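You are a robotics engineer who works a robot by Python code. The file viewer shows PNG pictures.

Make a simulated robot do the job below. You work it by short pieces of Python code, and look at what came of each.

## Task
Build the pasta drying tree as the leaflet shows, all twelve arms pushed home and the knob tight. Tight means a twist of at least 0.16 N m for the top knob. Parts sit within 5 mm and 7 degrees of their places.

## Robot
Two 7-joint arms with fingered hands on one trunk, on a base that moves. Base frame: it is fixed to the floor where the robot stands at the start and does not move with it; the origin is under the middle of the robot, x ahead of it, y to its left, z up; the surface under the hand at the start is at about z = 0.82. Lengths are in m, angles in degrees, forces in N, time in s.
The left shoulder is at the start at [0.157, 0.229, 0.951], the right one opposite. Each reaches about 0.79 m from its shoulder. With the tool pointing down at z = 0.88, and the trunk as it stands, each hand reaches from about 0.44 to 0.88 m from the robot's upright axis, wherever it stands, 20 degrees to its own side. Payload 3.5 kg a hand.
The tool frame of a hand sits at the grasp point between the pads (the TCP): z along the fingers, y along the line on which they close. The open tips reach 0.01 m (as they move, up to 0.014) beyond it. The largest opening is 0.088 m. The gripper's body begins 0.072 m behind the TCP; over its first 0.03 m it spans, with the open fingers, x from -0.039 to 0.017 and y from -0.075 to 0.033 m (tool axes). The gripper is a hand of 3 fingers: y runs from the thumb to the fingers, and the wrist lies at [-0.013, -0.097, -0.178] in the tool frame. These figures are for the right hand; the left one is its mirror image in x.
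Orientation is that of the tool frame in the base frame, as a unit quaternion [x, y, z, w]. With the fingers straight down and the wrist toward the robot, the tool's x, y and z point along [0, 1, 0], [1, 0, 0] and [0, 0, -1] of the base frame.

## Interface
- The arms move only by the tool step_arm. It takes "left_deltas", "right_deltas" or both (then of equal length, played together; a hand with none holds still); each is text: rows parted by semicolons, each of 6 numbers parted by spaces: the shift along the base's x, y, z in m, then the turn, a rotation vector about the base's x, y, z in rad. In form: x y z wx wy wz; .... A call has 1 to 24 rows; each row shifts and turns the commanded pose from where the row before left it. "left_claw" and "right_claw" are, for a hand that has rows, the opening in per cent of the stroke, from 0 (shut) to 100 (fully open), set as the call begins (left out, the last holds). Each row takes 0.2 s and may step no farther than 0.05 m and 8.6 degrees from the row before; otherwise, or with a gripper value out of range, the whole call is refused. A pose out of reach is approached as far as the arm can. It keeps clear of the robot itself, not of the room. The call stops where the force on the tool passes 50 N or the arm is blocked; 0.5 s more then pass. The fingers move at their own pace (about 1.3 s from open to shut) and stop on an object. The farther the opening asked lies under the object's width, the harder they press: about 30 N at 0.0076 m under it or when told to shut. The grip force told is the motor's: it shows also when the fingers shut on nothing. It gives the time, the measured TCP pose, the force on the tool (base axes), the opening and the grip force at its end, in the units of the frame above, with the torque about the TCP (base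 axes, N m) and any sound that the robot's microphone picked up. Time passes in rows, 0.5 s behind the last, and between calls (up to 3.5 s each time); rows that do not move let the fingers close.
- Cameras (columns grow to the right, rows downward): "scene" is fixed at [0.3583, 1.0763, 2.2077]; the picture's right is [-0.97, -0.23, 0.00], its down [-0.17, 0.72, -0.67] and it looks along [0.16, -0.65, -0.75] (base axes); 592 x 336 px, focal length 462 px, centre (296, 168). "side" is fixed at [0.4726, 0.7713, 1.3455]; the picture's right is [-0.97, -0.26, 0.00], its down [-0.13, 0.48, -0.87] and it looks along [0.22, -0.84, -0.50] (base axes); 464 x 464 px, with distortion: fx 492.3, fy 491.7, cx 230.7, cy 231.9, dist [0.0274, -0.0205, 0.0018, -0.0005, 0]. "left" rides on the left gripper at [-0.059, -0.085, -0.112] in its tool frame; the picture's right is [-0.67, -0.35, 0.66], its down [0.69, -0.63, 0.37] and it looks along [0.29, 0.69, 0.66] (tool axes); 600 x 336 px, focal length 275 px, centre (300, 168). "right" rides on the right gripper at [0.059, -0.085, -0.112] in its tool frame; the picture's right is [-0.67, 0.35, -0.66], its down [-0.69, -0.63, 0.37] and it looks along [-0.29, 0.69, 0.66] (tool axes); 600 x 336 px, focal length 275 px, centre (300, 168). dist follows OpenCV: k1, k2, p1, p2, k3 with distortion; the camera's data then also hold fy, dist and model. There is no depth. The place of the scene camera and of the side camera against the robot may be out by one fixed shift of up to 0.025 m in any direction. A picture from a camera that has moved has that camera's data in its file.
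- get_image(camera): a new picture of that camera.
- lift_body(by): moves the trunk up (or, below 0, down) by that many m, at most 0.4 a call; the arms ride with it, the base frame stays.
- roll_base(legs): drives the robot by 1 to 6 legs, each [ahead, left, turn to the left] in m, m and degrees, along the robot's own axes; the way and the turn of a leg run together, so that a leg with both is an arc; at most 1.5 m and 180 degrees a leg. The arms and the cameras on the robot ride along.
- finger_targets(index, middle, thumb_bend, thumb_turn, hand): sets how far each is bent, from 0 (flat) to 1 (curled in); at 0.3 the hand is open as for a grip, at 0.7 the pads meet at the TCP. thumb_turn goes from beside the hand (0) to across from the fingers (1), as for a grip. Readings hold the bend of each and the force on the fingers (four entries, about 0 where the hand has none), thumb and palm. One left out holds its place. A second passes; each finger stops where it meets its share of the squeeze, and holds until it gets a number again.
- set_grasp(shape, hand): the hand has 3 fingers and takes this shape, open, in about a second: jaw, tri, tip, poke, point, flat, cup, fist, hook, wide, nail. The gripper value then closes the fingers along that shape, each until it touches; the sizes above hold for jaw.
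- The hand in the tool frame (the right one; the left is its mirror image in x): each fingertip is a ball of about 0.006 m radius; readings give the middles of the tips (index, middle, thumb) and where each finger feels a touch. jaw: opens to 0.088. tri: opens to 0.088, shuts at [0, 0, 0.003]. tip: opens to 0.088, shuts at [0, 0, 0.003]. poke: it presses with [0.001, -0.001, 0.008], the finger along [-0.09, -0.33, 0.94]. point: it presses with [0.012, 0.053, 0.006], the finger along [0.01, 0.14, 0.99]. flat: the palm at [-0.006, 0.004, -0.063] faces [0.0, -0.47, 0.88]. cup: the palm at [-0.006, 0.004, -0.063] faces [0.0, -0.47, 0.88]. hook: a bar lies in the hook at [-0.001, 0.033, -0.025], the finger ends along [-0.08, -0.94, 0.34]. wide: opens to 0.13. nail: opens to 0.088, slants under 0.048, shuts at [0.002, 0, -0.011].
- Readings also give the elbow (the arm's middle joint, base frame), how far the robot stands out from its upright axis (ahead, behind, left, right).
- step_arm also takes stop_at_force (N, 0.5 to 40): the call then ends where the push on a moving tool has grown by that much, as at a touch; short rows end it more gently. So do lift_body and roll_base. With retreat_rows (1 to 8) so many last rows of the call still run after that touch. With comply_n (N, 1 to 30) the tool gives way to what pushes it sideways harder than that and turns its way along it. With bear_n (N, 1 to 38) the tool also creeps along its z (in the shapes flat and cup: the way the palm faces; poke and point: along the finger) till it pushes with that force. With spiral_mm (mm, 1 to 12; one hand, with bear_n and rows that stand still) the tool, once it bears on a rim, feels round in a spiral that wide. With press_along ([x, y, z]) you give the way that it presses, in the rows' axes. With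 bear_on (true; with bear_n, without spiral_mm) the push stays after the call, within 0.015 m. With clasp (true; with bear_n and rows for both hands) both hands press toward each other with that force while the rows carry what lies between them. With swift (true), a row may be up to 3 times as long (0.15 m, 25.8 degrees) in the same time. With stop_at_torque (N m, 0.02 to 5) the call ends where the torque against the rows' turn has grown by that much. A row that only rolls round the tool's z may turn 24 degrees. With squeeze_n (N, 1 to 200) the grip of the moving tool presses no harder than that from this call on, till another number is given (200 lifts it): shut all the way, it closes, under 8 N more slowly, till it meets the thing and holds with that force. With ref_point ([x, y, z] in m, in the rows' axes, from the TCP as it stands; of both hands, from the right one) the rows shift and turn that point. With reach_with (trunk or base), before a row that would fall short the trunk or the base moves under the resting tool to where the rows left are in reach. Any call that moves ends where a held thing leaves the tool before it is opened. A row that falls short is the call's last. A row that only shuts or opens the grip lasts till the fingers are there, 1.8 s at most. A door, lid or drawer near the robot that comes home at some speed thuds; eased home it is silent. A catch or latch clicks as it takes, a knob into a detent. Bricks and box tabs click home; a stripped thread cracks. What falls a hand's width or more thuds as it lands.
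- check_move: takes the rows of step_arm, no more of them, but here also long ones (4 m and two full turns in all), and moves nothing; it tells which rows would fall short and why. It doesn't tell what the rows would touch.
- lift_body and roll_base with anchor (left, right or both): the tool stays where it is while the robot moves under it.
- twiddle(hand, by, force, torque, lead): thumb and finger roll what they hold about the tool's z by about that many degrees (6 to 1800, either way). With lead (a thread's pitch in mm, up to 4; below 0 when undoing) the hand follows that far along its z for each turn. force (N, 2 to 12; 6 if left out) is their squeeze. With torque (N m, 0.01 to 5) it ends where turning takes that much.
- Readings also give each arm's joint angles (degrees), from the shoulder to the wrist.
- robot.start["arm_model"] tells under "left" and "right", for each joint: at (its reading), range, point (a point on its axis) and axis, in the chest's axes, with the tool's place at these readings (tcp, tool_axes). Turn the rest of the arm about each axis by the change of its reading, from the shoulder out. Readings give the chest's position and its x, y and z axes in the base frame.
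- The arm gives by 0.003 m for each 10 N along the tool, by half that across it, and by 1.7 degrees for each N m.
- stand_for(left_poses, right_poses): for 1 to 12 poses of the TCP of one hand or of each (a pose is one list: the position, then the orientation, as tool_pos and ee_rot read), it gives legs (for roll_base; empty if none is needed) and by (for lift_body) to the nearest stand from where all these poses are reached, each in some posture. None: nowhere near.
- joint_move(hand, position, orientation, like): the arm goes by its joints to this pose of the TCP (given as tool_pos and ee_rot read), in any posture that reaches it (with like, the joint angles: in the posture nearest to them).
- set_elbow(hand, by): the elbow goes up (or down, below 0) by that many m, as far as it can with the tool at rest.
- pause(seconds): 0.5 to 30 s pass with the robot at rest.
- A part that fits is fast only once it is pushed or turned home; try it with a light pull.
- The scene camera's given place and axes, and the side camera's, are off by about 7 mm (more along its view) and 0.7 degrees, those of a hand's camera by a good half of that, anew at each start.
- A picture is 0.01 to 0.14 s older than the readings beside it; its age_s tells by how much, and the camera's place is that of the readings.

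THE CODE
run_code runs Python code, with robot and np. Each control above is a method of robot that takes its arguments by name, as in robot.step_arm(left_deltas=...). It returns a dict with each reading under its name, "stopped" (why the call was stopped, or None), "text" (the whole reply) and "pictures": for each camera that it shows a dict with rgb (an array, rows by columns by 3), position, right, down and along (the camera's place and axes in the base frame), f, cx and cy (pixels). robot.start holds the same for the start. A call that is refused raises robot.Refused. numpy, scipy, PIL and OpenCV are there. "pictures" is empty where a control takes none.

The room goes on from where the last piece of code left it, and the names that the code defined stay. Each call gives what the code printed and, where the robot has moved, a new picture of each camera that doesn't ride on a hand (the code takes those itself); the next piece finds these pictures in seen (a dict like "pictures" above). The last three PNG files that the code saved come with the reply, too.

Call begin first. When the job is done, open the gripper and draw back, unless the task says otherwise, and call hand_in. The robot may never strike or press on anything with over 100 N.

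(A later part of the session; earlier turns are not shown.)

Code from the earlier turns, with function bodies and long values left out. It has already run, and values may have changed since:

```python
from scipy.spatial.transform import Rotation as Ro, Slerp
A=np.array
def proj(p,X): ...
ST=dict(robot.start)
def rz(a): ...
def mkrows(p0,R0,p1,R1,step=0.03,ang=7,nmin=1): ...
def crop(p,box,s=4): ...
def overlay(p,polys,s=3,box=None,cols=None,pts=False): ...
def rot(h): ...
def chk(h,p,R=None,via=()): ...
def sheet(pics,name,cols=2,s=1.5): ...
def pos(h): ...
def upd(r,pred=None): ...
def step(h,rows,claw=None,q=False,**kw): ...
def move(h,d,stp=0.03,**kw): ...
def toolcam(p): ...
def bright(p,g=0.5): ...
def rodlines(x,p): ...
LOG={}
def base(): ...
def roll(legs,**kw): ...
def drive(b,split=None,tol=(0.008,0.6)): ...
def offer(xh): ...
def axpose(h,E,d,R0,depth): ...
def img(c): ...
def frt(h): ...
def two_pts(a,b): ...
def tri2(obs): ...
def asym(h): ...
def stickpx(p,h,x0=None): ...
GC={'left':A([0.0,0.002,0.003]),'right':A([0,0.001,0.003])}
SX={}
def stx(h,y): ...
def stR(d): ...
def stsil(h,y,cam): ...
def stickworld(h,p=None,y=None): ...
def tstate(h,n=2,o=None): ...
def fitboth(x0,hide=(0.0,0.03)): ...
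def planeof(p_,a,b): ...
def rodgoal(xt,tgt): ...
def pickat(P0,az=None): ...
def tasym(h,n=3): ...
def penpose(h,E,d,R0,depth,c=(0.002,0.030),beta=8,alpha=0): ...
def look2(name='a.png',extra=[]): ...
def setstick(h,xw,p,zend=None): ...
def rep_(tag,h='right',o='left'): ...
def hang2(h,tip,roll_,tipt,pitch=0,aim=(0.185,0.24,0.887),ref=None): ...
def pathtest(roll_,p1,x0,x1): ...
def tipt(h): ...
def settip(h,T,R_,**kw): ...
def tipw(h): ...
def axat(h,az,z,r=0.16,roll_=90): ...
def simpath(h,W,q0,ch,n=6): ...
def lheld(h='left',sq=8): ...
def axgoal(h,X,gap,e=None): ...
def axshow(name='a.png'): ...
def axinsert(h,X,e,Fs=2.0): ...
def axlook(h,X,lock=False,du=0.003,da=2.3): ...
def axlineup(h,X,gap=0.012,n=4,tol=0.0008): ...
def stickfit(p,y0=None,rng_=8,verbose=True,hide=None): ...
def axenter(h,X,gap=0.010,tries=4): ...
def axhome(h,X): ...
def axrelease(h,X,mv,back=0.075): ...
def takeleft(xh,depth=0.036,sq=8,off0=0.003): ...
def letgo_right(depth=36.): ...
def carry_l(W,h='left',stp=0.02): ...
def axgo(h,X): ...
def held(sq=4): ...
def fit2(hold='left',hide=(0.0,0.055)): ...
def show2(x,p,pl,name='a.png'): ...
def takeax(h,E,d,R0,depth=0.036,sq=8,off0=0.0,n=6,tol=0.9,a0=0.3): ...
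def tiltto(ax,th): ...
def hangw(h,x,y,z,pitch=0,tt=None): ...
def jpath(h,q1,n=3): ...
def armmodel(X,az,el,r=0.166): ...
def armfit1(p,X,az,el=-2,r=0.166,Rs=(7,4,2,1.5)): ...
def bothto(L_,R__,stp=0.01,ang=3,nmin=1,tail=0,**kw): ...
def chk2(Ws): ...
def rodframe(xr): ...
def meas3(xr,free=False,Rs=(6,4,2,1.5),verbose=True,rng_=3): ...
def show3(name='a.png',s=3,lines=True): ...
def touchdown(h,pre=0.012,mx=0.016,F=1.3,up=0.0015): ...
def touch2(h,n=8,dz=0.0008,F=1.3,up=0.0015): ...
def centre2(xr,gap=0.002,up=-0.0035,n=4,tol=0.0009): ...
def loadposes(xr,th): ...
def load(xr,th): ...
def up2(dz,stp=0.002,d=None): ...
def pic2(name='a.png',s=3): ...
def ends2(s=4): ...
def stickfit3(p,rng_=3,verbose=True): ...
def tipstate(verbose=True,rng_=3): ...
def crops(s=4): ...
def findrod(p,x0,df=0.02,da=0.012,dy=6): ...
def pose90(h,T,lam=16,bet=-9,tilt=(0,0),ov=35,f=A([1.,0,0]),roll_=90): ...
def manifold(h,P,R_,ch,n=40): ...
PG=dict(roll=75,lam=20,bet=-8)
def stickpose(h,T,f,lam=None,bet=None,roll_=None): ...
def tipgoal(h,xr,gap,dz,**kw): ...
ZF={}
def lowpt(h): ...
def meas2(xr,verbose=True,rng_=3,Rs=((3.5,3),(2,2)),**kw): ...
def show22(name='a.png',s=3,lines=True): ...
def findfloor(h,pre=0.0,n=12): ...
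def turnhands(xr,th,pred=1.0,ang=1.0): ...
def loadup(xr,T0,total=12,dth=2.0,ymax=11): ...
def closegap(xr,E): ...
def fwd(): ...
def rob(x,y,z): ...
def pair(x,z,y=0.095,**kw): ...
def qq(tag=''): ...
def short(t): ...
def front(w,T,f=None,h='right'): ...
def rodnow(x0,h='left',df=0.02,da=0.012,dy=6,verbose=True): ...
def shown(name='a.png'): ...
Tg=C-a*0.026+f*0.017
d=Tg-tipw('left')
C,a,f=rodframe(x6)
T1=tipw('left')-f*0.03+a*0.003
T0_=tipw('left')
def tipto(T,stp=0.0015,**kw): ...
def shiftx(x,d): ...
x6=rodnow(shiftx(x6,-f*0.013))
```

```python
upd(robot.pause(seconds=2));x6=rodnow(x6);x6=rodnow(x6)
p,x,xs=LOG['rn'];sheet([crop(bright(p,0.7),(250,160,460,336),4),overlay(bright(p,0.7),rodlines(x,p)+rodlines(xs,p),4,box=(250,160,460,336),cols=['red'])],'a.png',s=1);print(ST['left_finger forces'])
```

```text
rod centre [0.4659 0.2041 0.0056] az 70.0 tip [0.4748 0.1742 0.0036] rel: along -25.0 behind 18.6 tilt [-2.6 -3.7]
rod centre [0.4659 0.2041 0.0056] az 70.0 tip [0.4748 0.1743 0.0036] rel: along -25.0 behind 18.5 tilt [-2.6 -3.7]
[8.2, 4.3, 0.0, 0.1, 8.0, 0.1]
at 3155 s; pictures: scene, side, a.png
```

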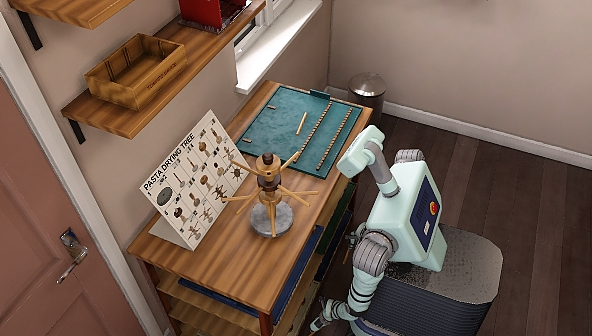

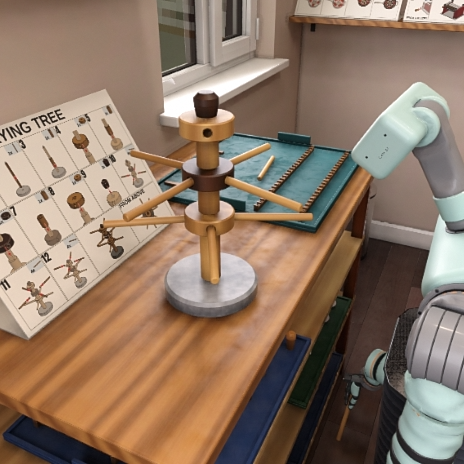

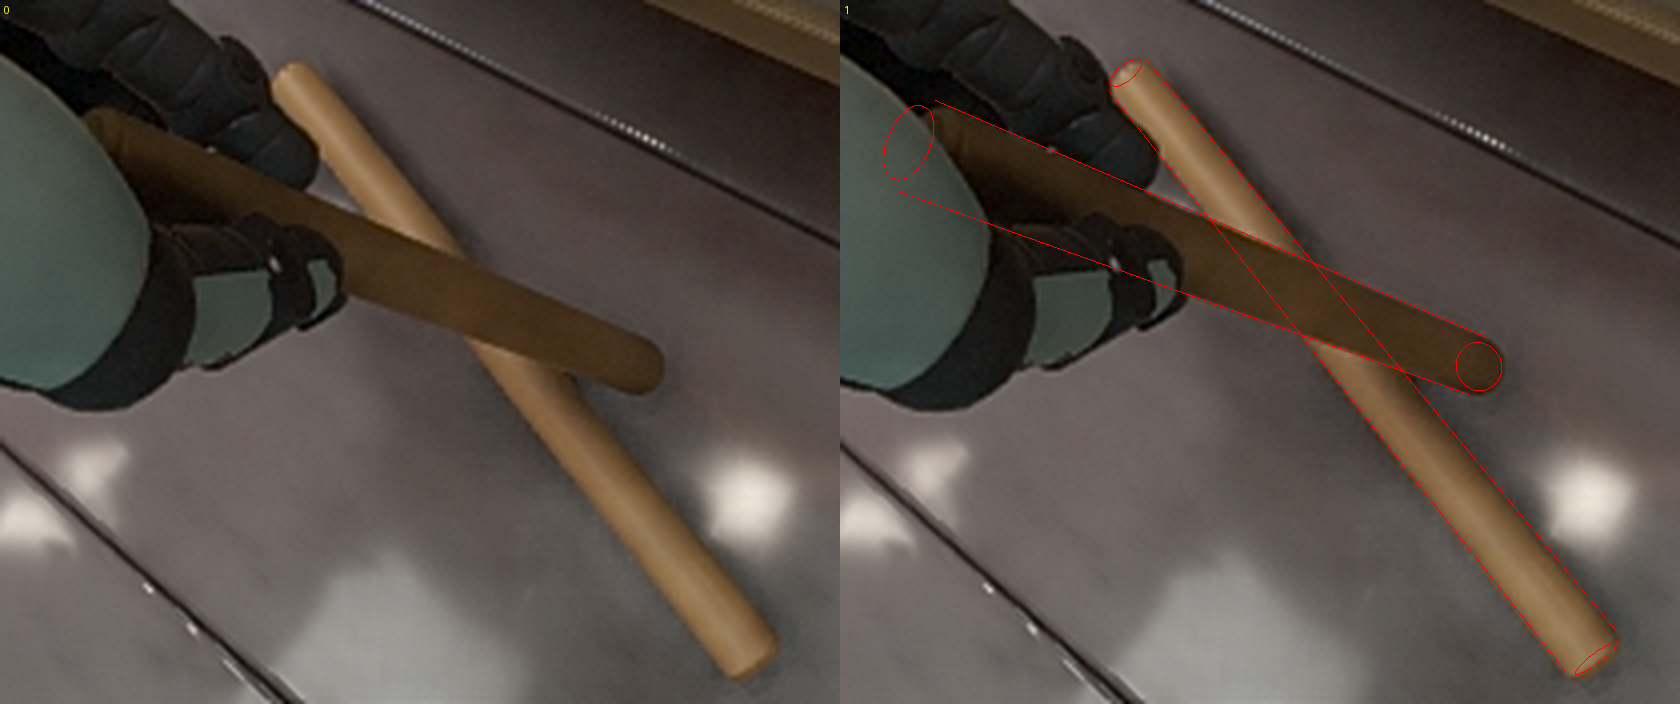

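```python
C,a,f=rodframe(x6);T1=tipw('left')-f*0.014+a*0.004;T1[2]=0.0045
tipto(T1,lam=25,bet=-7,roll_=70);x6=rodnow(shiftx(x6,-f*0.012));qq()
t0=ST['t'] if 't' in ST else None
r=roll([[-0.03,0.015,0]],stop_at_force=3);print(r['text'][:200])
upd(robot.pause(seconds=1.5))
x6=rodnow(shiftx(x6,-f*0.045),df=0.035);shown();qq()
```

```text
rod centre [0.4532 0.209  0.0056] az 69.9 tip [0.463  0.1827 0.0037] rel: along -21.4 behind 18.2 tilt [-3.1 -4. ]
 [ 27  11 -34  41 -26 -39 154] [ 11  18 -31  84  -7 -65 142] elbows [0.17 0.27 0.56] trunk [0.0, 0.455]
base [0.07  0.029 0.   ]  []
clock: 3159.6
left_tool_pos: [0.4559, 0.1633, 0.1105]
left_ee_rot: [0.284, 0.942, -0.168, 0.065]
left_wrist_force: [-1.0, 0.2, -0.1]
left_wrist_torque: [0.01, -0.03, 0.02]
left_opening: 0.0033
left_gr
rod centre [0.382  0.2497 0.0056] az 69.2 tip [0.434  0.1973 0.0036] rel: along -30.6 behind 67.2 tilt [-3.5 -4. ]
 [ 27  11 -34  42 -26 -39 154] [ 11  18 -31  84  -7 -65 142] elbows [0.17 0.27 0.56] trunk [0.001, 0.455]
at 3161 s; pictures: scene, side, a.png
```

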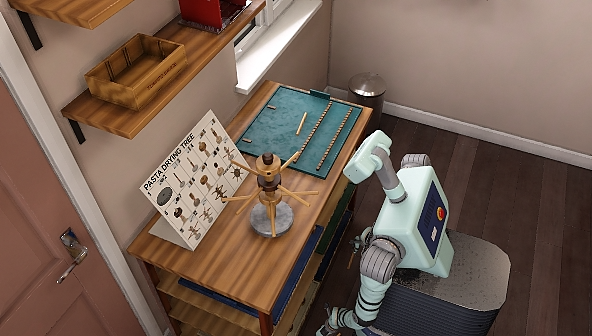

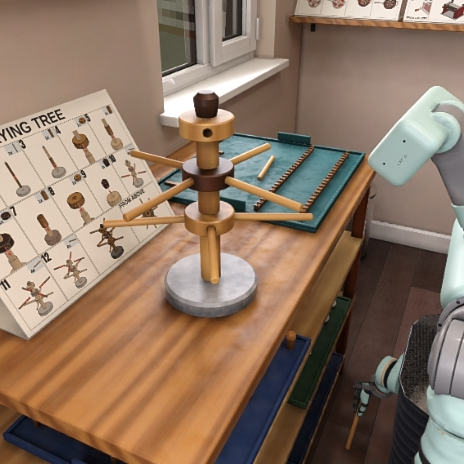

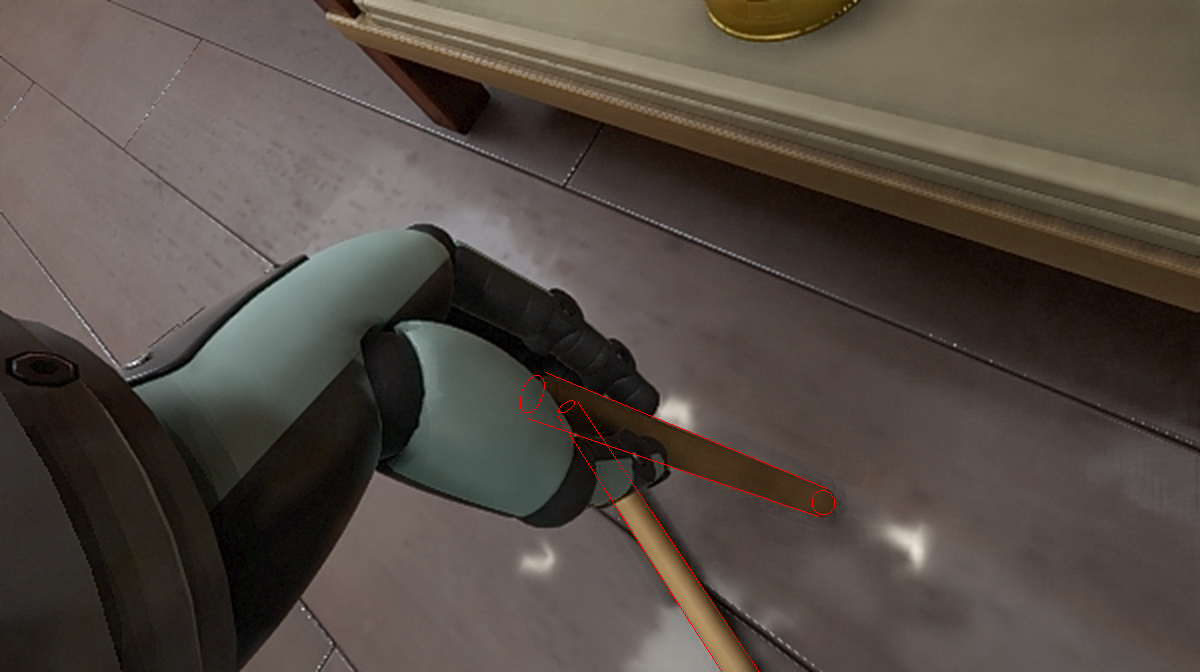

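```python
print({k:v for k,v in ST.items() if 'stands' in k or 'out' in k})
x6b=shiftx(x6,-rodframe(x6)[1]*0.012)
move('left',[0,0,0.03],stp=0.006,q=True)
upd(robot.pause(seconds=2));x6=rodnow(x6b,df=0.03)
roll([[-0.06,0.03,0]]);x6=rodnow(x6,df=0.03,da=0.02);x6=rodnow(x6);shown()
```

```text
{'stands out': [0.382, 0.252, 0.344, 0.389], "left joints allow a turn about the tool's z of": [20.0, -60.0], "right joints allow a turn about the tool's z of": [50.0, -80.0], 'right hand out of reach, approached as far as the arm can': 'row 1', 'left hand out of reach, approached as far as the arm can': 'row 3 (row 3: joint 7 at its end (1 is at the shoulder); short by 0.004 m and 0.0 degrees)'}
rod centre [0.382  0.2498 0.0056] az 69.2 tip [0.4359 0.2004 0.0318] rel: along -27.1 behind 67.9 tilt [-4.1 -1.6]
base [ 0.012  0.058 -0.2  ]  []
rod centre [0.3774 0.2374 0.0056] az 69.4 tip [0.3745 0.2311 0.0331] rel: along -6.8 behind -0.5 tilt [-4.3 -1.7]
rod centre [0.3774 0.2374 0.0056] az 69.4 tip [0.3745 0.2312 0.0331] rel: along -6.8 behind -0.5 tilt [-4.3 -1.7]
at 3166 s; pictures: scene, side, a.png
```

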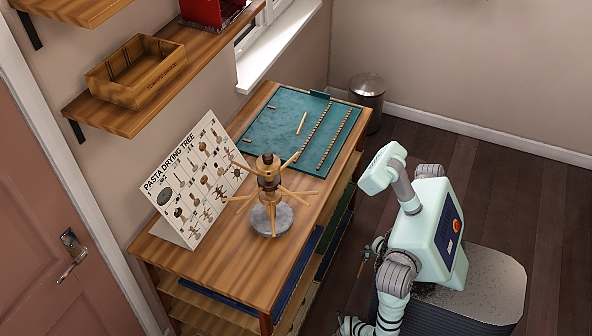

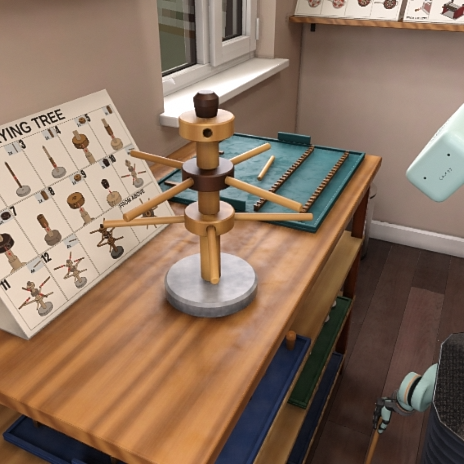

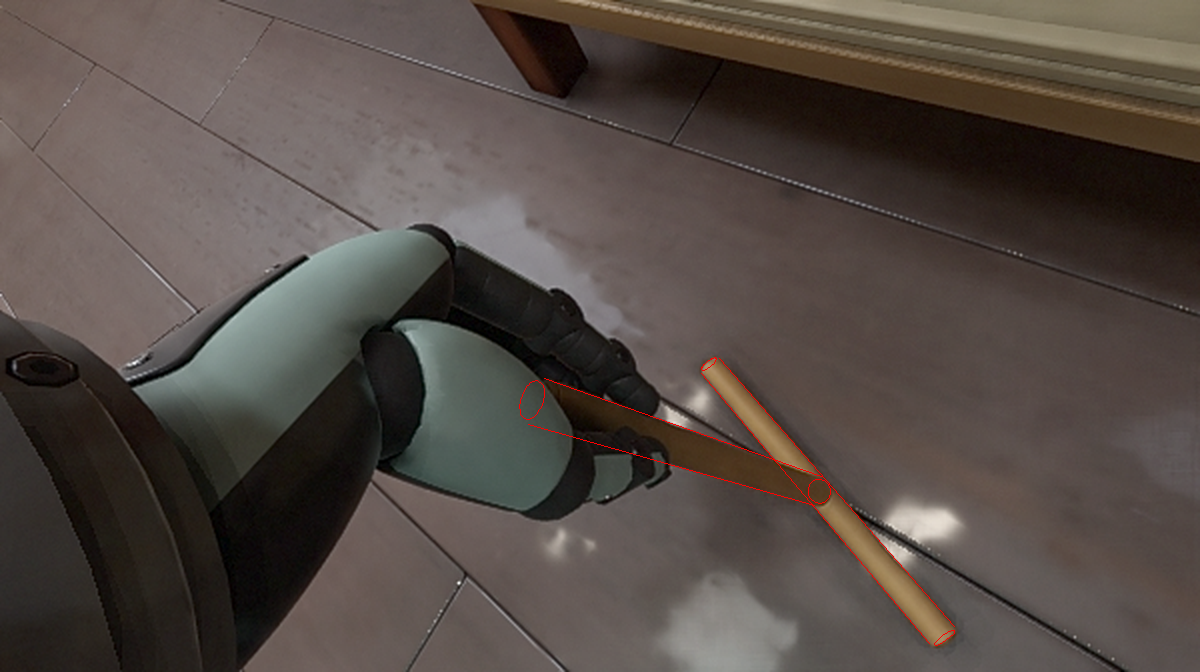

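```python
C,a,f=rodframe(x6);Tg=C-a*0.010+f*0.019;Tg[2]=0.0042
PK2=dict(lam=25,bet=-9,roll_=70)
W=[stickpose('left',Tg+[0,0,0.025],fwd(),**PK2),stickpose('left',Tg,fwd(),**PK2)];print(short(chk('left',*W[1],via=W[:1])))
tipto(Tg+[0,0,0.025],stp=0.004,**PK2);tipto(Tg+[0,0,0.008],stp=0.004,**PK2);x6=rodnow(x6);tipto(Tg,stp=0.002,**PK2);x6=rodnow(x6)
r=roll([[-0.035,0.013,0]],stop_at_force=3)
move('left',[0,0,0.03],stp=0.006,q=True);upd(robot.pause(seconds=2.5))
roll([[-0.06,0.02,0]]);x6=rodnow(shiftx(x6,-f*0.08),df=0.04,da=0.02);x6=rodnow(x6);shown()
```

```text
ok
rod centre [0.3755 0.2366 0.0056] az 69.8 tip [0.3915 0.2214 0.0126] rel: along -8.8 behind 20.3 tilt [-4.1 -1.7]
rod centre [0.3758 0.2363 0.0056] az 69.5 tip [0.3912 0.2213 0.0041] rel: along -8.7 behind 19.7 tilt [-4.1 -1.7]
base [-0.027  0.069  0.   ]  []
base [-0.086  0.09  -0.2  ]  []
rod centre [0.3257 0.2566 0.0056] az 69.3 tip [0.2921 0.2514 0.0343] rel: along -16.8 behind -29.6 tilt [-3.1 -3.3]
rod centre [0.3257 0.2566 0.0056] az 69.3 tip [0.2921 0.2514 0.0343] rel: along -16.8 behind -29.5 tilt [-3.1 -3.3]
at 3178 s; pictures: scene, side, a.png
```

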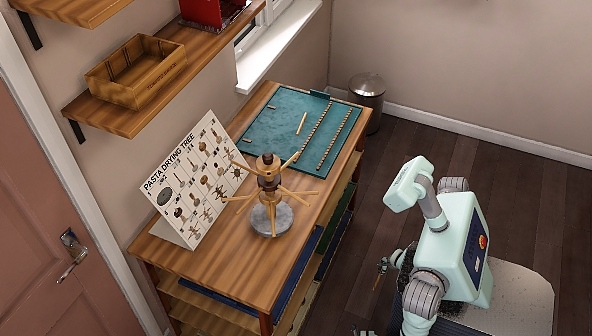

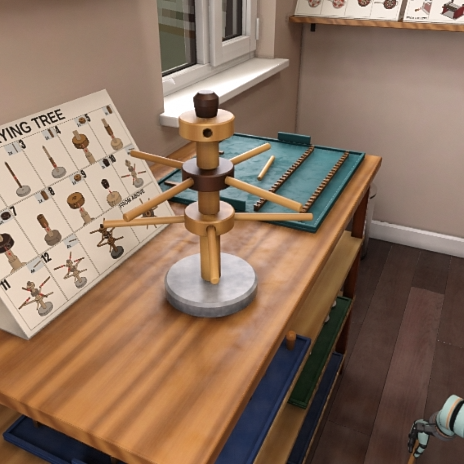

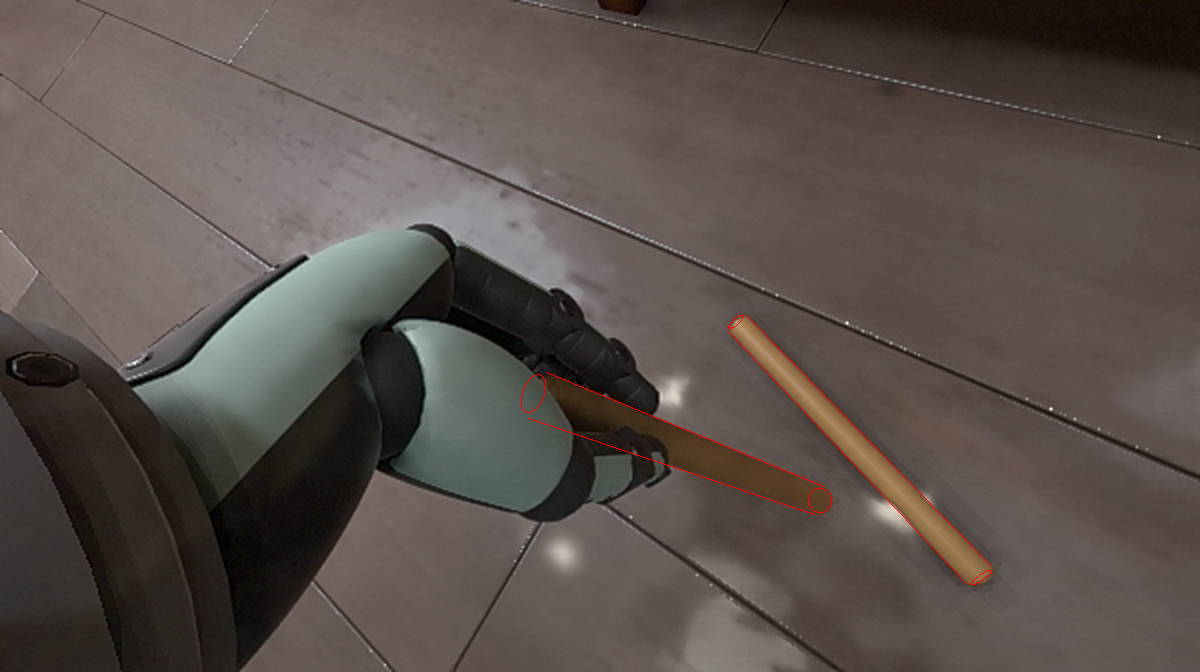

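```python
PG.update(lam=23,bet=-4,roll=72)
W1=pair(0.355,0.06,0.10);print(short(chk2([W1])), short(chk2([W1,pair(0.355,0.002,0.088)])))
bothto(*W1,stp=0.01,ang=2);qq();T=tipstate()
C,a,f=rodframe(x6);hd=np.degrees(x6[3])-90;Bf=np.r_[(C-f*0.355)[:2],hd];print(Bf)
drive((-0.10,Bf[1]+0.035,0));drive(np.r_[(C-f*0.42)[:2],hd]);drive(Bf,tol=(0.004,0.4));T=tipstate()
x6,E=meas2(x6,df=0.025);show22();print(base())
```

```text
ok ok
 [ 19   5 -28  65 -14 -63 142] [ 19   9 -32  66 -14 -59 148] elbows [0.12 0.24 0.56] trunk [0.001, 0.455]
  tilts [-2.6 -2.9] [ 1.  -1.9] span 198.7 yaw 1.1 roll -0.5 mid [0.2695 0.0897 0.0602] ff [7.4, 5.3, 7.5] [6.4, 7.8, 8.7] []
[ -0.0064   0.3822 -20.7151]
base [-0.105  0.415  0.3  ]  []
base [ -0.065   0.408 -20.6  ]  []
base [ -0.004   0.379 -20.6  ]  []
  tilts [-2.7 -2.9] [ 1.  -1.9] span 198.8 yaw 1.0 roll -0.5 mid [0.3278 0.2552 0.0599] ff [7.3, 5.3, 7.5] [6.5, 8.0, 8.6] []
  left  gap 21.1 fwd 1.9 up 53.4 lean in 22.7 back -3.5 tilt [-2.7 -2.9] ff [7.3, 5.3, 7.5] end [0.3498 0.3247 0.0056] 68.9 L 149.2
  right gap 17.5 fwd 6.4 up 55.5 lean in 24.3 back -6.1 tilt [ 1.  -1.9] ff [6.5, 8.0, 8.6] end [0.2967 0.1853 0.0053] 69.7 L 149.2
[ -0.0041   0.3791 -20.6   ]
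at 3187 s; pictures: scene, side, a.png
```

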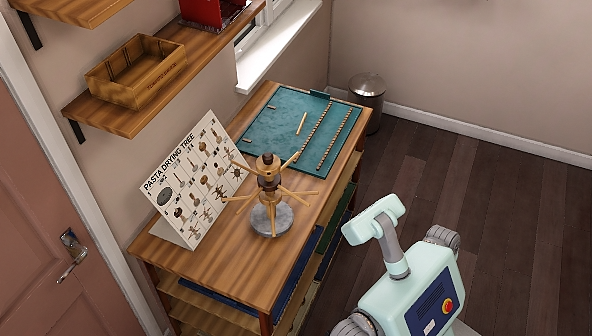

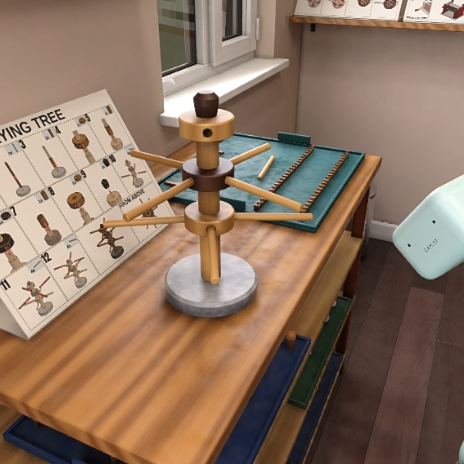

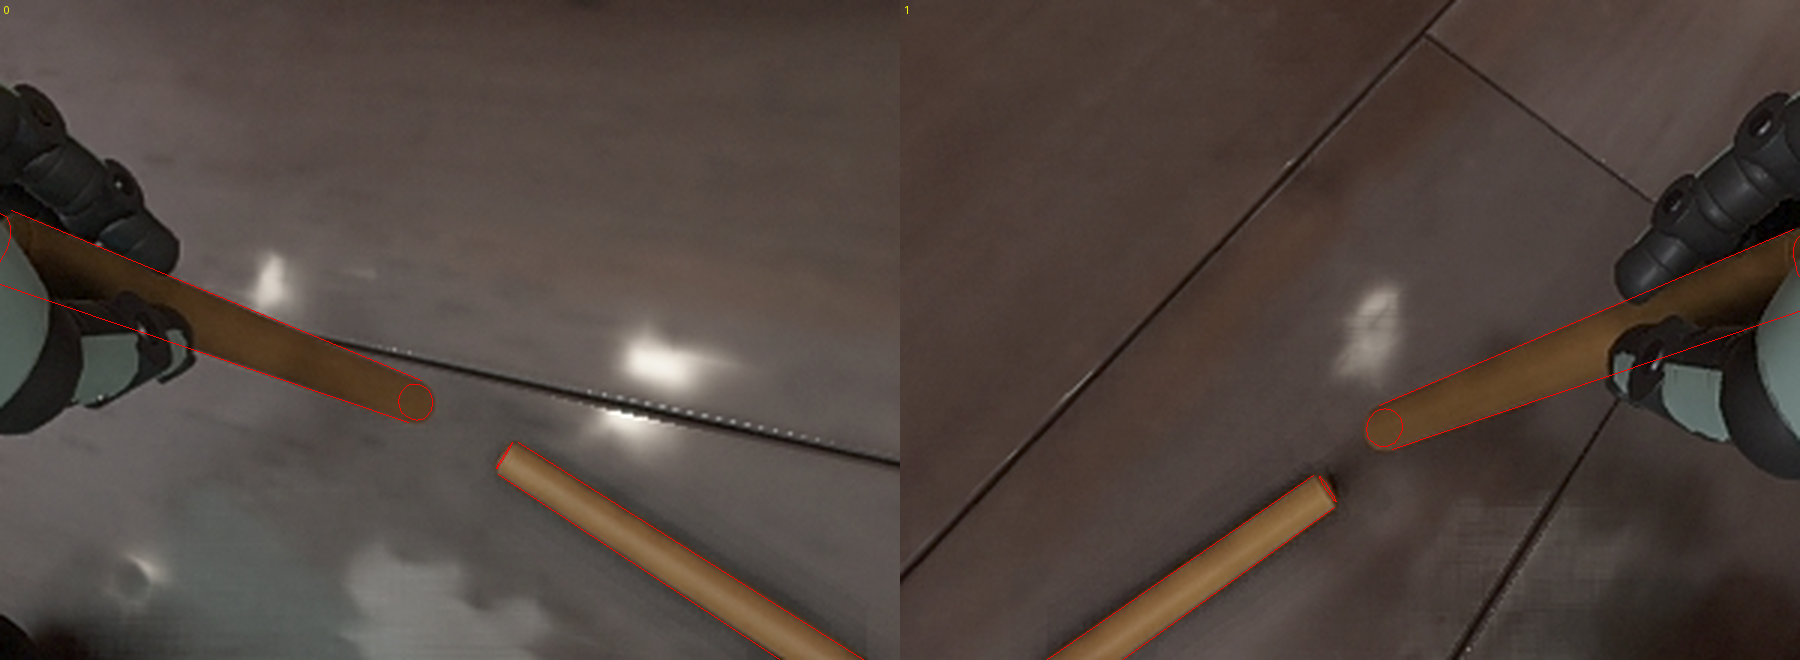

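```python
C,a,f=rodframe(x6);print((rz(-base()[2]).apply(C-np.r_[base()[:2],0])).round(4))
W1=[tipgoal(h,x6,0.012,0.006) for h in('left','right')]
W2=[tipgoal(h,x6,0.0003,-0.005) for h in('left','right')]
def loadW(W,xr,th):
    C,a,f=rodframe(xr);o=[]
    for (p_,R0_),(h,s) in zip(W,(('left',1),('right',-1))):
        G_=p_+R0_.apply(GC[h]);dv=R0_.apply(stx(h,SX[h])[1]);ax=np.cross(dv,-s*a);ax/=np.linalg.norm(ax);R_=Ro.from_rotvec(ax*np.radians(th))*R0_;o.append((G_-R_.apply(GC[h]),R_))
    return o
W3=loadW(W2,x6,13);W4=[(w[0]+[0,0,0.05],w[1]) for w in W3]
print([short(chk2(w)) for w in([W1],[W1,W2],[W1,W2,W3],[W1,W2,W3,W4])])
bothto(*W1,stp=0.006,ang=2,tail=1);x6,E=meas2(x6);qq()
```

```text
[ 0.3501 -0.001   0.0054]
['ok', 'ok', 'ok', 'ok']
  left  gap 13.0 fwd 0.0 up 4.7 lean in 22.8 back -3.3 tilt [-2.2 -2.8] ff [7.3, 5.2, 7.5] end [0.3499 0.3251 0.0056] -111.1 L 148.3
  right gap 12.9 fwd -4.4 up 5.8 lean in 23.5 back -2.3 tilt [-0.5 -2.8] ff [5.6, 7.8, 8.1] end [0.2981 0.1862 0.0053] -110.0 L 148.3
 [ 30   1 -30  39 -24 -50 153] [ 29   3 -34  40 -22 -48 156] elbows [0.18 0.21 0.56] trunk [0.0, 0.455]
at 3190 s; pictures: scene, side
```

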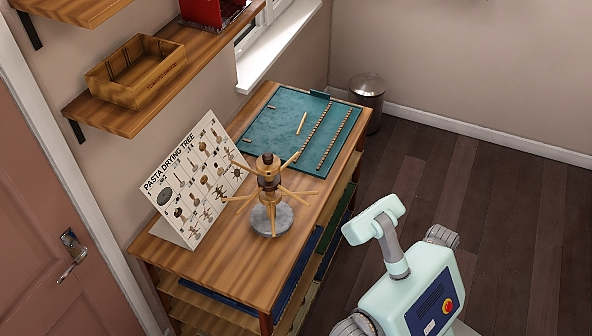

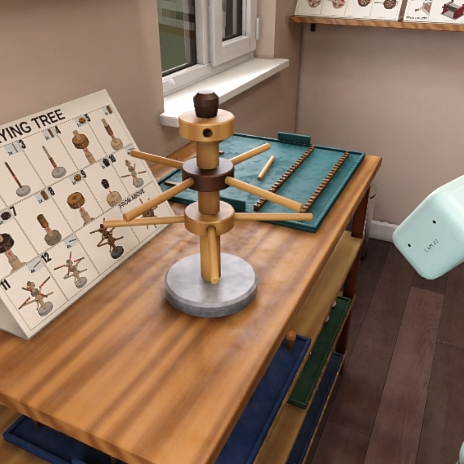

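```python
for h in('left','right'):
    ok=findfloor(h,pre=max(0,tipw(h)[2]-0.0055));print(h,ok,ZF[h])
x6,E=meas2(x6);show22();qq()
```

```text
left [(0.0047, -0.3), (0.0039, -0.9), (0.0031, -0.4), (0.0024, 1.0), (0.0011, 2.7)] 
left True -6.712463642495115e-05
  right [(0.0045, 0.2), (0.0033, 0.8), (0.0024, -0.1), (0.0017, 0.2), (0.0011, 1.4), (0.0005, 3.0)] 
right True -0.0006608963438222771
  left  gap 11.3 fwd -2.6 up -2.4 lean in 23.3 back -3.3 tilt [-2.3 -3.5] ff [8.3, 5.5, 7.8] end [0.3525 0.3259 0.0059] -111.2 L 149.1
  right gap 12.8 fwd -1.5 up -3.2 lean in 23.8 back -3.6 tilt [ 1.  -2.6] ff [6.2, 8.8, 8.8] end [0.2989 0.1868 0.0053] -110.0 L 149.1
 [ 32   0 -31  34 -26 -47 155] [ 32   2 -35  33 -25 -45 159] elbows [0.19 0.21 0.56] trunk [0.0, 0.455]
at 3219 s; pictures: scene, side, a.png
```

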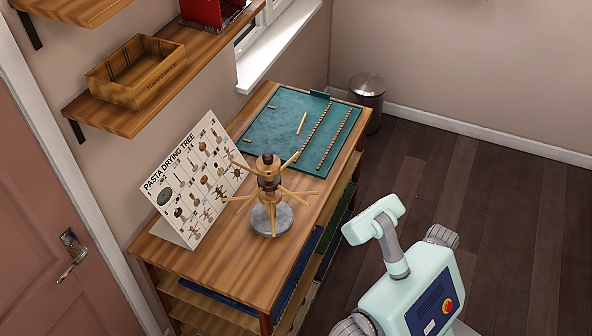

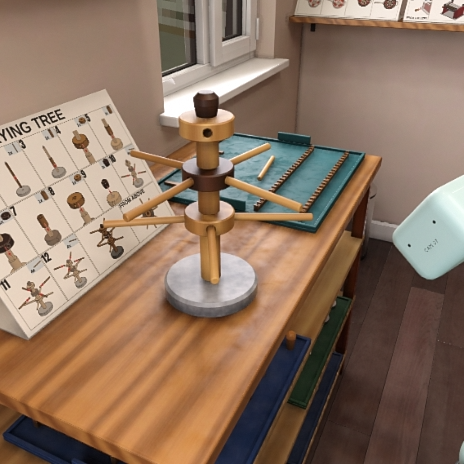

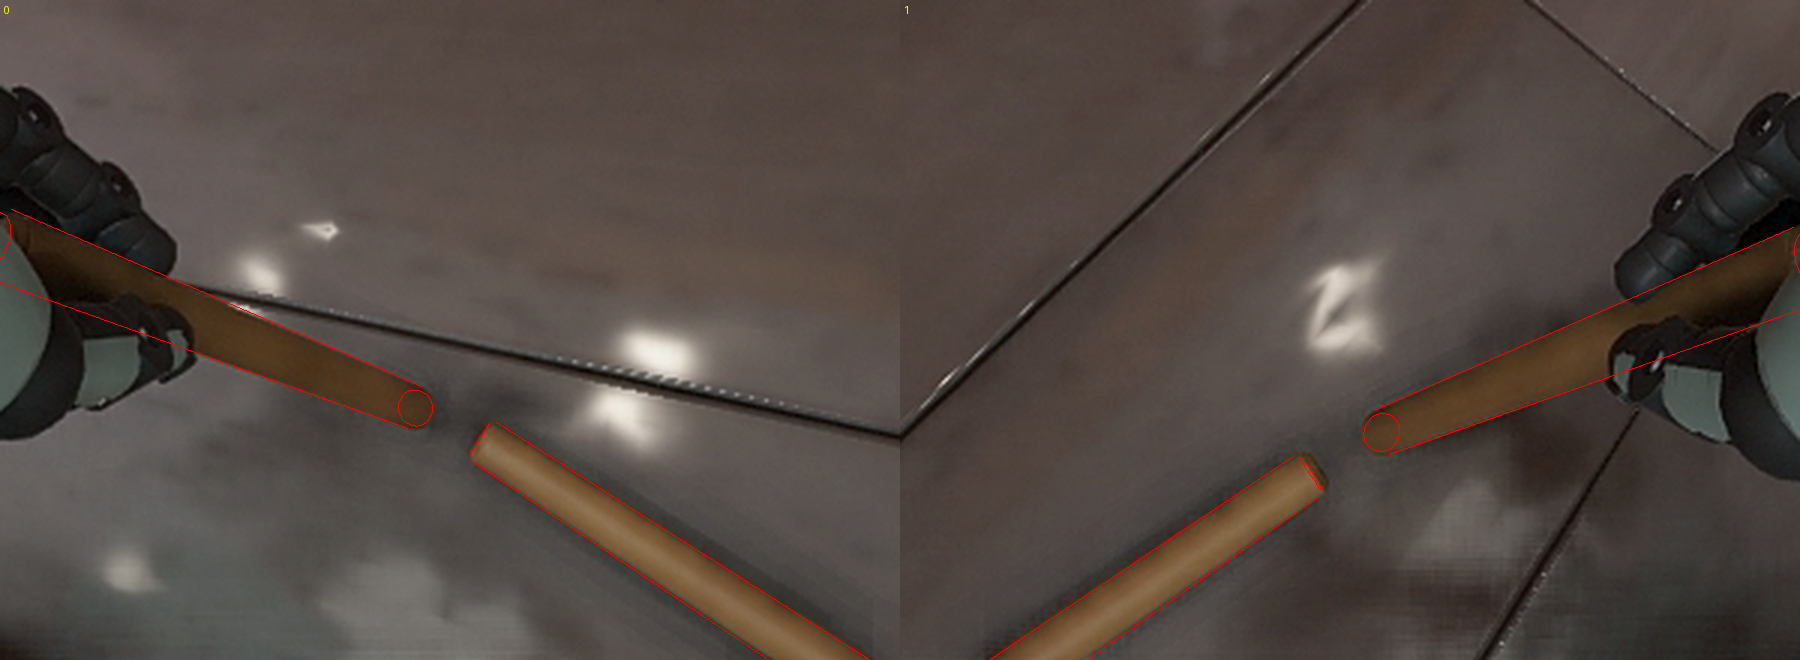

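```python
x6,E=centre2(x6,gap=0.0055,up=-0.0032);show22();qq()
```

```text
left  gap 11.3 fwd -2.6 up -2.4 lean in 23.3 back -3.3 tilt [-2.3 -3.5] ff [8.3, 5.5, 7.8] end [0.3526 0.3259 0.0059] -111.2 L 149.1
  right gap 12.8 fwd -1.5 up -3.2 lean in 23.8 back -3.5 tilt [ 1.  -2.6] ff [6.2, 8.8, 8.8] end [0.2989 0.1868 0.0053] -110.1 L 149.1
  left  gap 4.4 fwd -0.6 up -1.7 lean in 24.4 back -3.0 tilt [-2.4 -4.6] ff [7.8, 5.9, 7.1] end [0.3521 0.3258 0.0059] -111.1 L 150.0
  right gap 5.1 fwd -0.3 up -3.0 lean in 23.8 back -3.7 tilt [ 1.  -2.6] ff [6.1, 8.8, 8.8] end [0.2985 0.1857 0.0053] -110.2 L 150.0
  left  gap 5.1 fwd 0.2 up -3.4 lean in 24.4 back -3.0 tilt [-2.4 -4.7] ff [7.8, 5.8, 7.1] end [0.3519 0.3258 0.0059] -111.3 L 149.6
  right gap 6.1 fwd 0.3 up -3.7 lean in 23.9 back -3.7 tilt [ 1.1 -2.7] ff [6.1, 8.8, 8.8] end [0.298  0.1862 0.0053] -110.2 L 149.6
 [ 34  -1 -31  30 -27 -46 157] [ 33   1 -35  31 -26 -45 160] elbows [0.19 0.2  0.56] trunk [0.0, 0.455]
at 3221 s; pictures: scene, side, a.png
```

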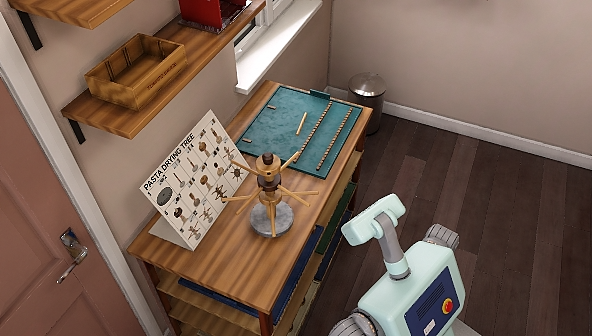

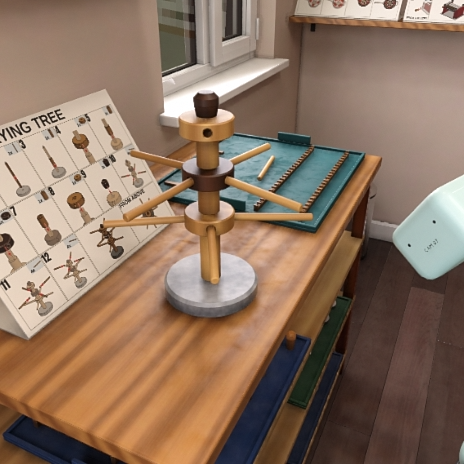

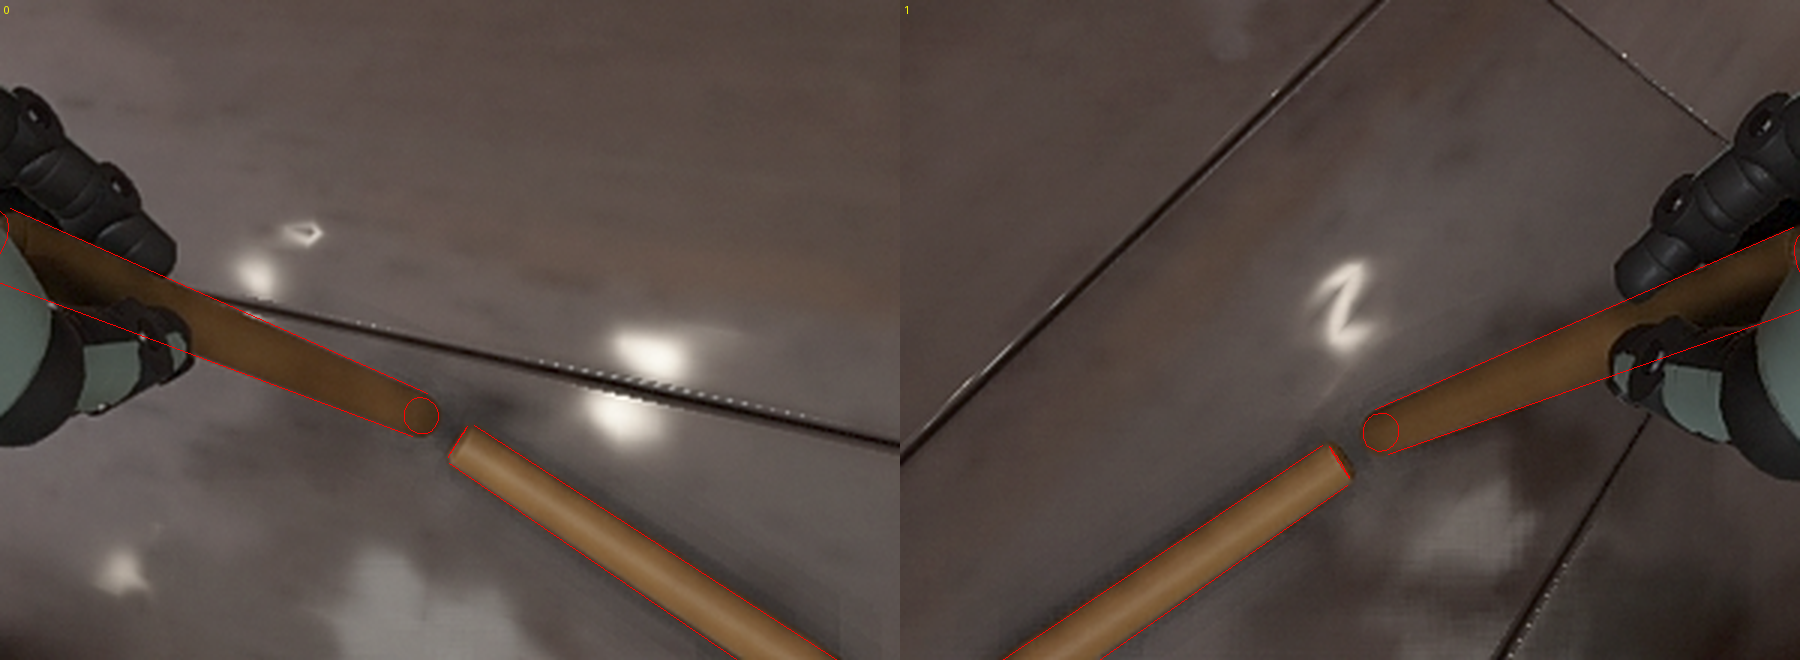

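```python
closegap(x6,E);T0=tipstate();II=crops()
II+=loadup(x6,T0);sheet(II,'a.png',cols=8,s=1);qq()
```

```text
tilts [-2.  -3.6] [ 1.8 -3.4] span 162.2 yaw -0.4 roll -0.4 mid [0.3255 0.2573 0.0024] ff [9.7, 7.7, 10.7] [6.3, 8.8, 8.7] []
2.0  tilts [-4.3 -2.8] [ 1.6 -1.9] span 158.6 yaw -1.7 roll 0.2 mid [0.3288 0.2552 0.0033] ff [9.9, 9.3, 7.4] [6.1, 9.1, 8.6] []
4.0  tilts [-5.   0.2] [1.7 0.9] span 159.4 yaw -0.9 roll -0.4 mid [0.3301 0.255  0.0018] ff [11.3, 8.0, 11.0] [6.1, 8.8, 8.3] []
6.0  tilts [-4.6  2.3] [2.1 3.1] span 158.7 yaw -0.1 roll -0.6 mid [0.3315 0.2548 0.0019] ff [9.8, 6.8, 10.5] [6.2, 9.3, 8.2] []
8.0  tilts [-3.8  3.5] [3.1 5.7] span 159.1 yaw 1.1 roll -0.7 mid [0.3331 0.2536 0.0023] ff [9.1, 7.9, 7.7] [6.1, 9.5, 8.4] []
10.0  tilts [-2.7  4.9] [1.8 7.9] span 159.2 yaw 0.1 roll -0.2 mid [0.3315 0.2528 0.0022] ff [9.2, 8.3, 8.0] [6.1, 10.3, 8.7] []
12.0  tilts [-2.7  8.1] [ 2.1 10.4] span 161.0 yaw 0.4 roll -0.4 mid [0.3333 0.2527 0.002 ] ff [8.6, 6.3, 8.5] [6.1, 10.9, 9.1] []
 [ 30   5 -32  37 -16 -33 142] [ 30   6 -36  37 -16 -31 148] elbows [0.19 0.23 0.56] trunk [0.0, 0.455]
at 3232 s; pictures: scene, side, a.png
```

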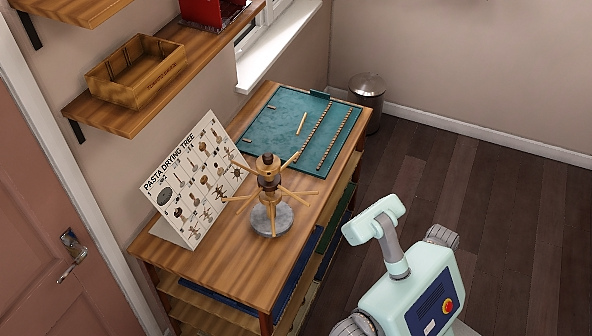

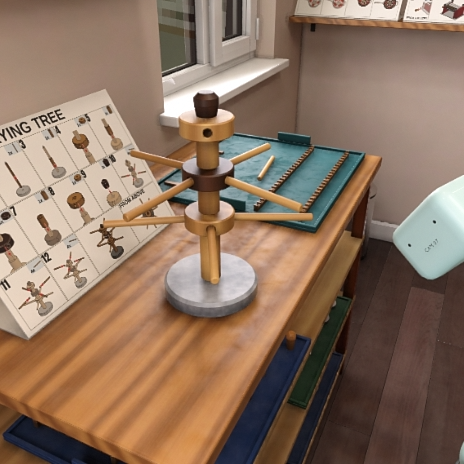

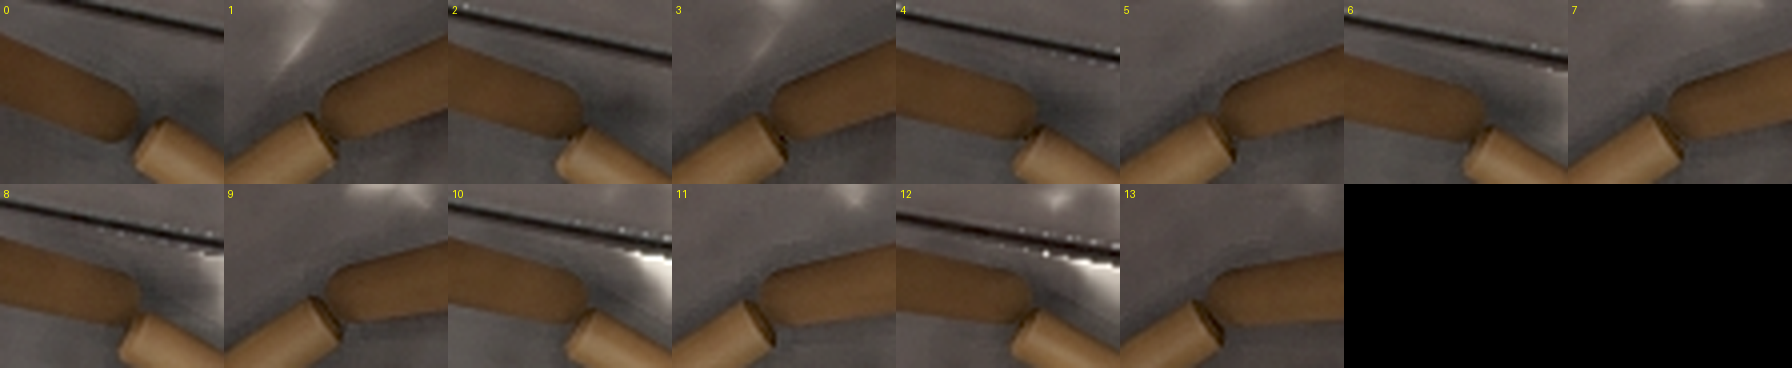

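```python
x6,E=meas2(x6);V,XR,XS=LOG['m2']
II=[]
for h,p in V.items():
    c=proj(toolcam(p),[tipt(h)])[0].astype(int);bx=(c[0]-40,c[1]-30,c[0]+40,c[1]+30)
    II+=[crop(bright(p,0.6),bx,6),overlay(bright(p,0.6),rodlines(XR[h],p)+rodlines(XS[h],p),6,box=bx,cols=['red'])]
sheet(II,'a.png',cols=4,s=1)
```

```text
left  gap -0.2 fwd 4.5 up -4.5 lean in 24.8 back -6.8 tilt [-2.7  8.1] ff [8.6, 6.3, 8.5] end [0.355  0.3247 0.0059] -108.9 L 147.5
  right gap 2.6 fwd 1.6 up -2.7 lean in 23.5 back -10.0 tilt [ 2.1 10.4] ff [6.1, 10.9, 9.1] end [0.3067 0.1853 0.0053] -108.8 L 147.5
at 3232 s; pictures: a.png
```

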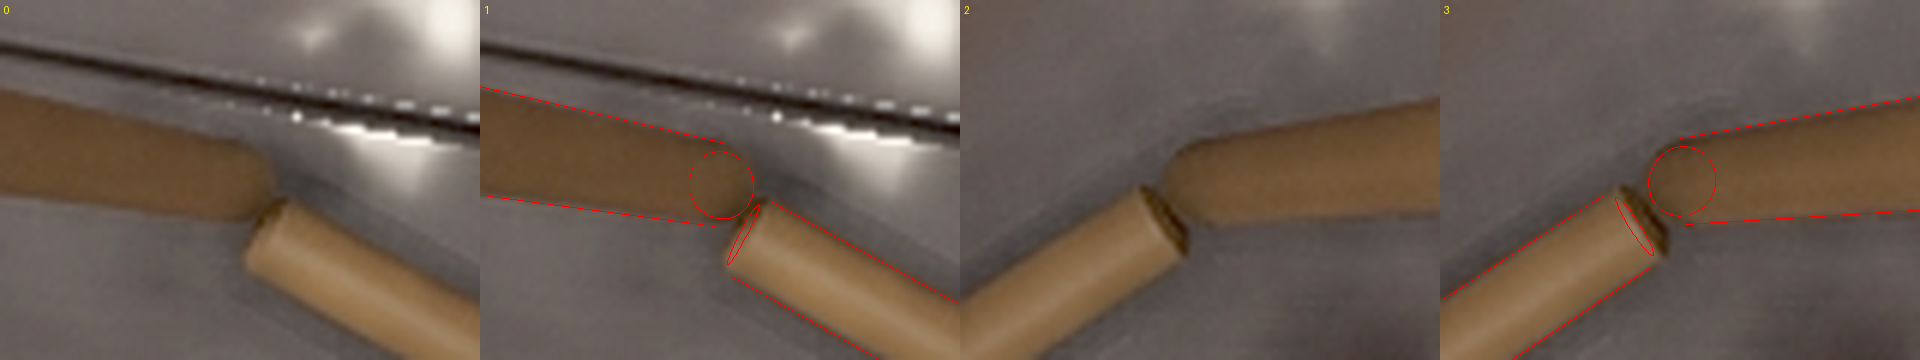

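```python
up2(0.0008)
for k in range(5):
    turnhands(x6,-2.5,pred=0.9);T=tipstate()
x6,E=meas2(x6);show22()
```

```text
tilts [-2.6  6.3] [2.  7.7] span 162.2 yaw 0.2 roll -0.6 mid [0.3329 0.2536 0.0024] ff [10.0, 8.4, 10.7] [6.5, 9.7, 8.7] []
  tilts [-4.8  3.1] [3.  3.6] span 157.0 yaw -0.4 roll -0.8 mid [0.3331 0.2535 0.0035] ff [14.3, 12.8, 11.2] [6.7, 8.8, 8.4] []
  tilts [-5.   0.1] [3.4 1.6] span 158.6 yaw -0.7 roll -0.7 mid [0.3332 0.2529 0.003 ] ff [7.6, 5.9, 8.4] [9.6, 10.4, 8.3] []
  tilts [-4.5 -1.9] [3.1 1.4] span 162.7 yaw 0.3 roll -0.2 mid [0.3308 0.2519 0.0017] ff [6.1, 3.7, 7.9] [9.2, 10.1, 8.4] []
  tilts [-5.9 -5.3] [3.  0.5] span 164.4 yaw -0.3 roll 0.5 mid [0.33   0.2495 0.0014] ff [8.0, 4.3, 8.5] [9.0, 10.4, 8.7] []
  left  gap 3.1 fwd -2.5 up -3.7 lean in 25.8 back -5.9 tilt [-5.9 -5.3] ff [8.0, 4.3, 8.5] end [0.3586 0.3172 0.0059] -111.0 L 144.4
  right gap 5.9 fwd -2.0 up -4.6 lean in 21.0 back -7.4 tilt [3.  0.5] ff [9.0, 10.4, 8.7] end [0.3067 0.1825 0.0053] -109.8 L 144.4
at 3239 s; pictures: scene, side, a.png
```

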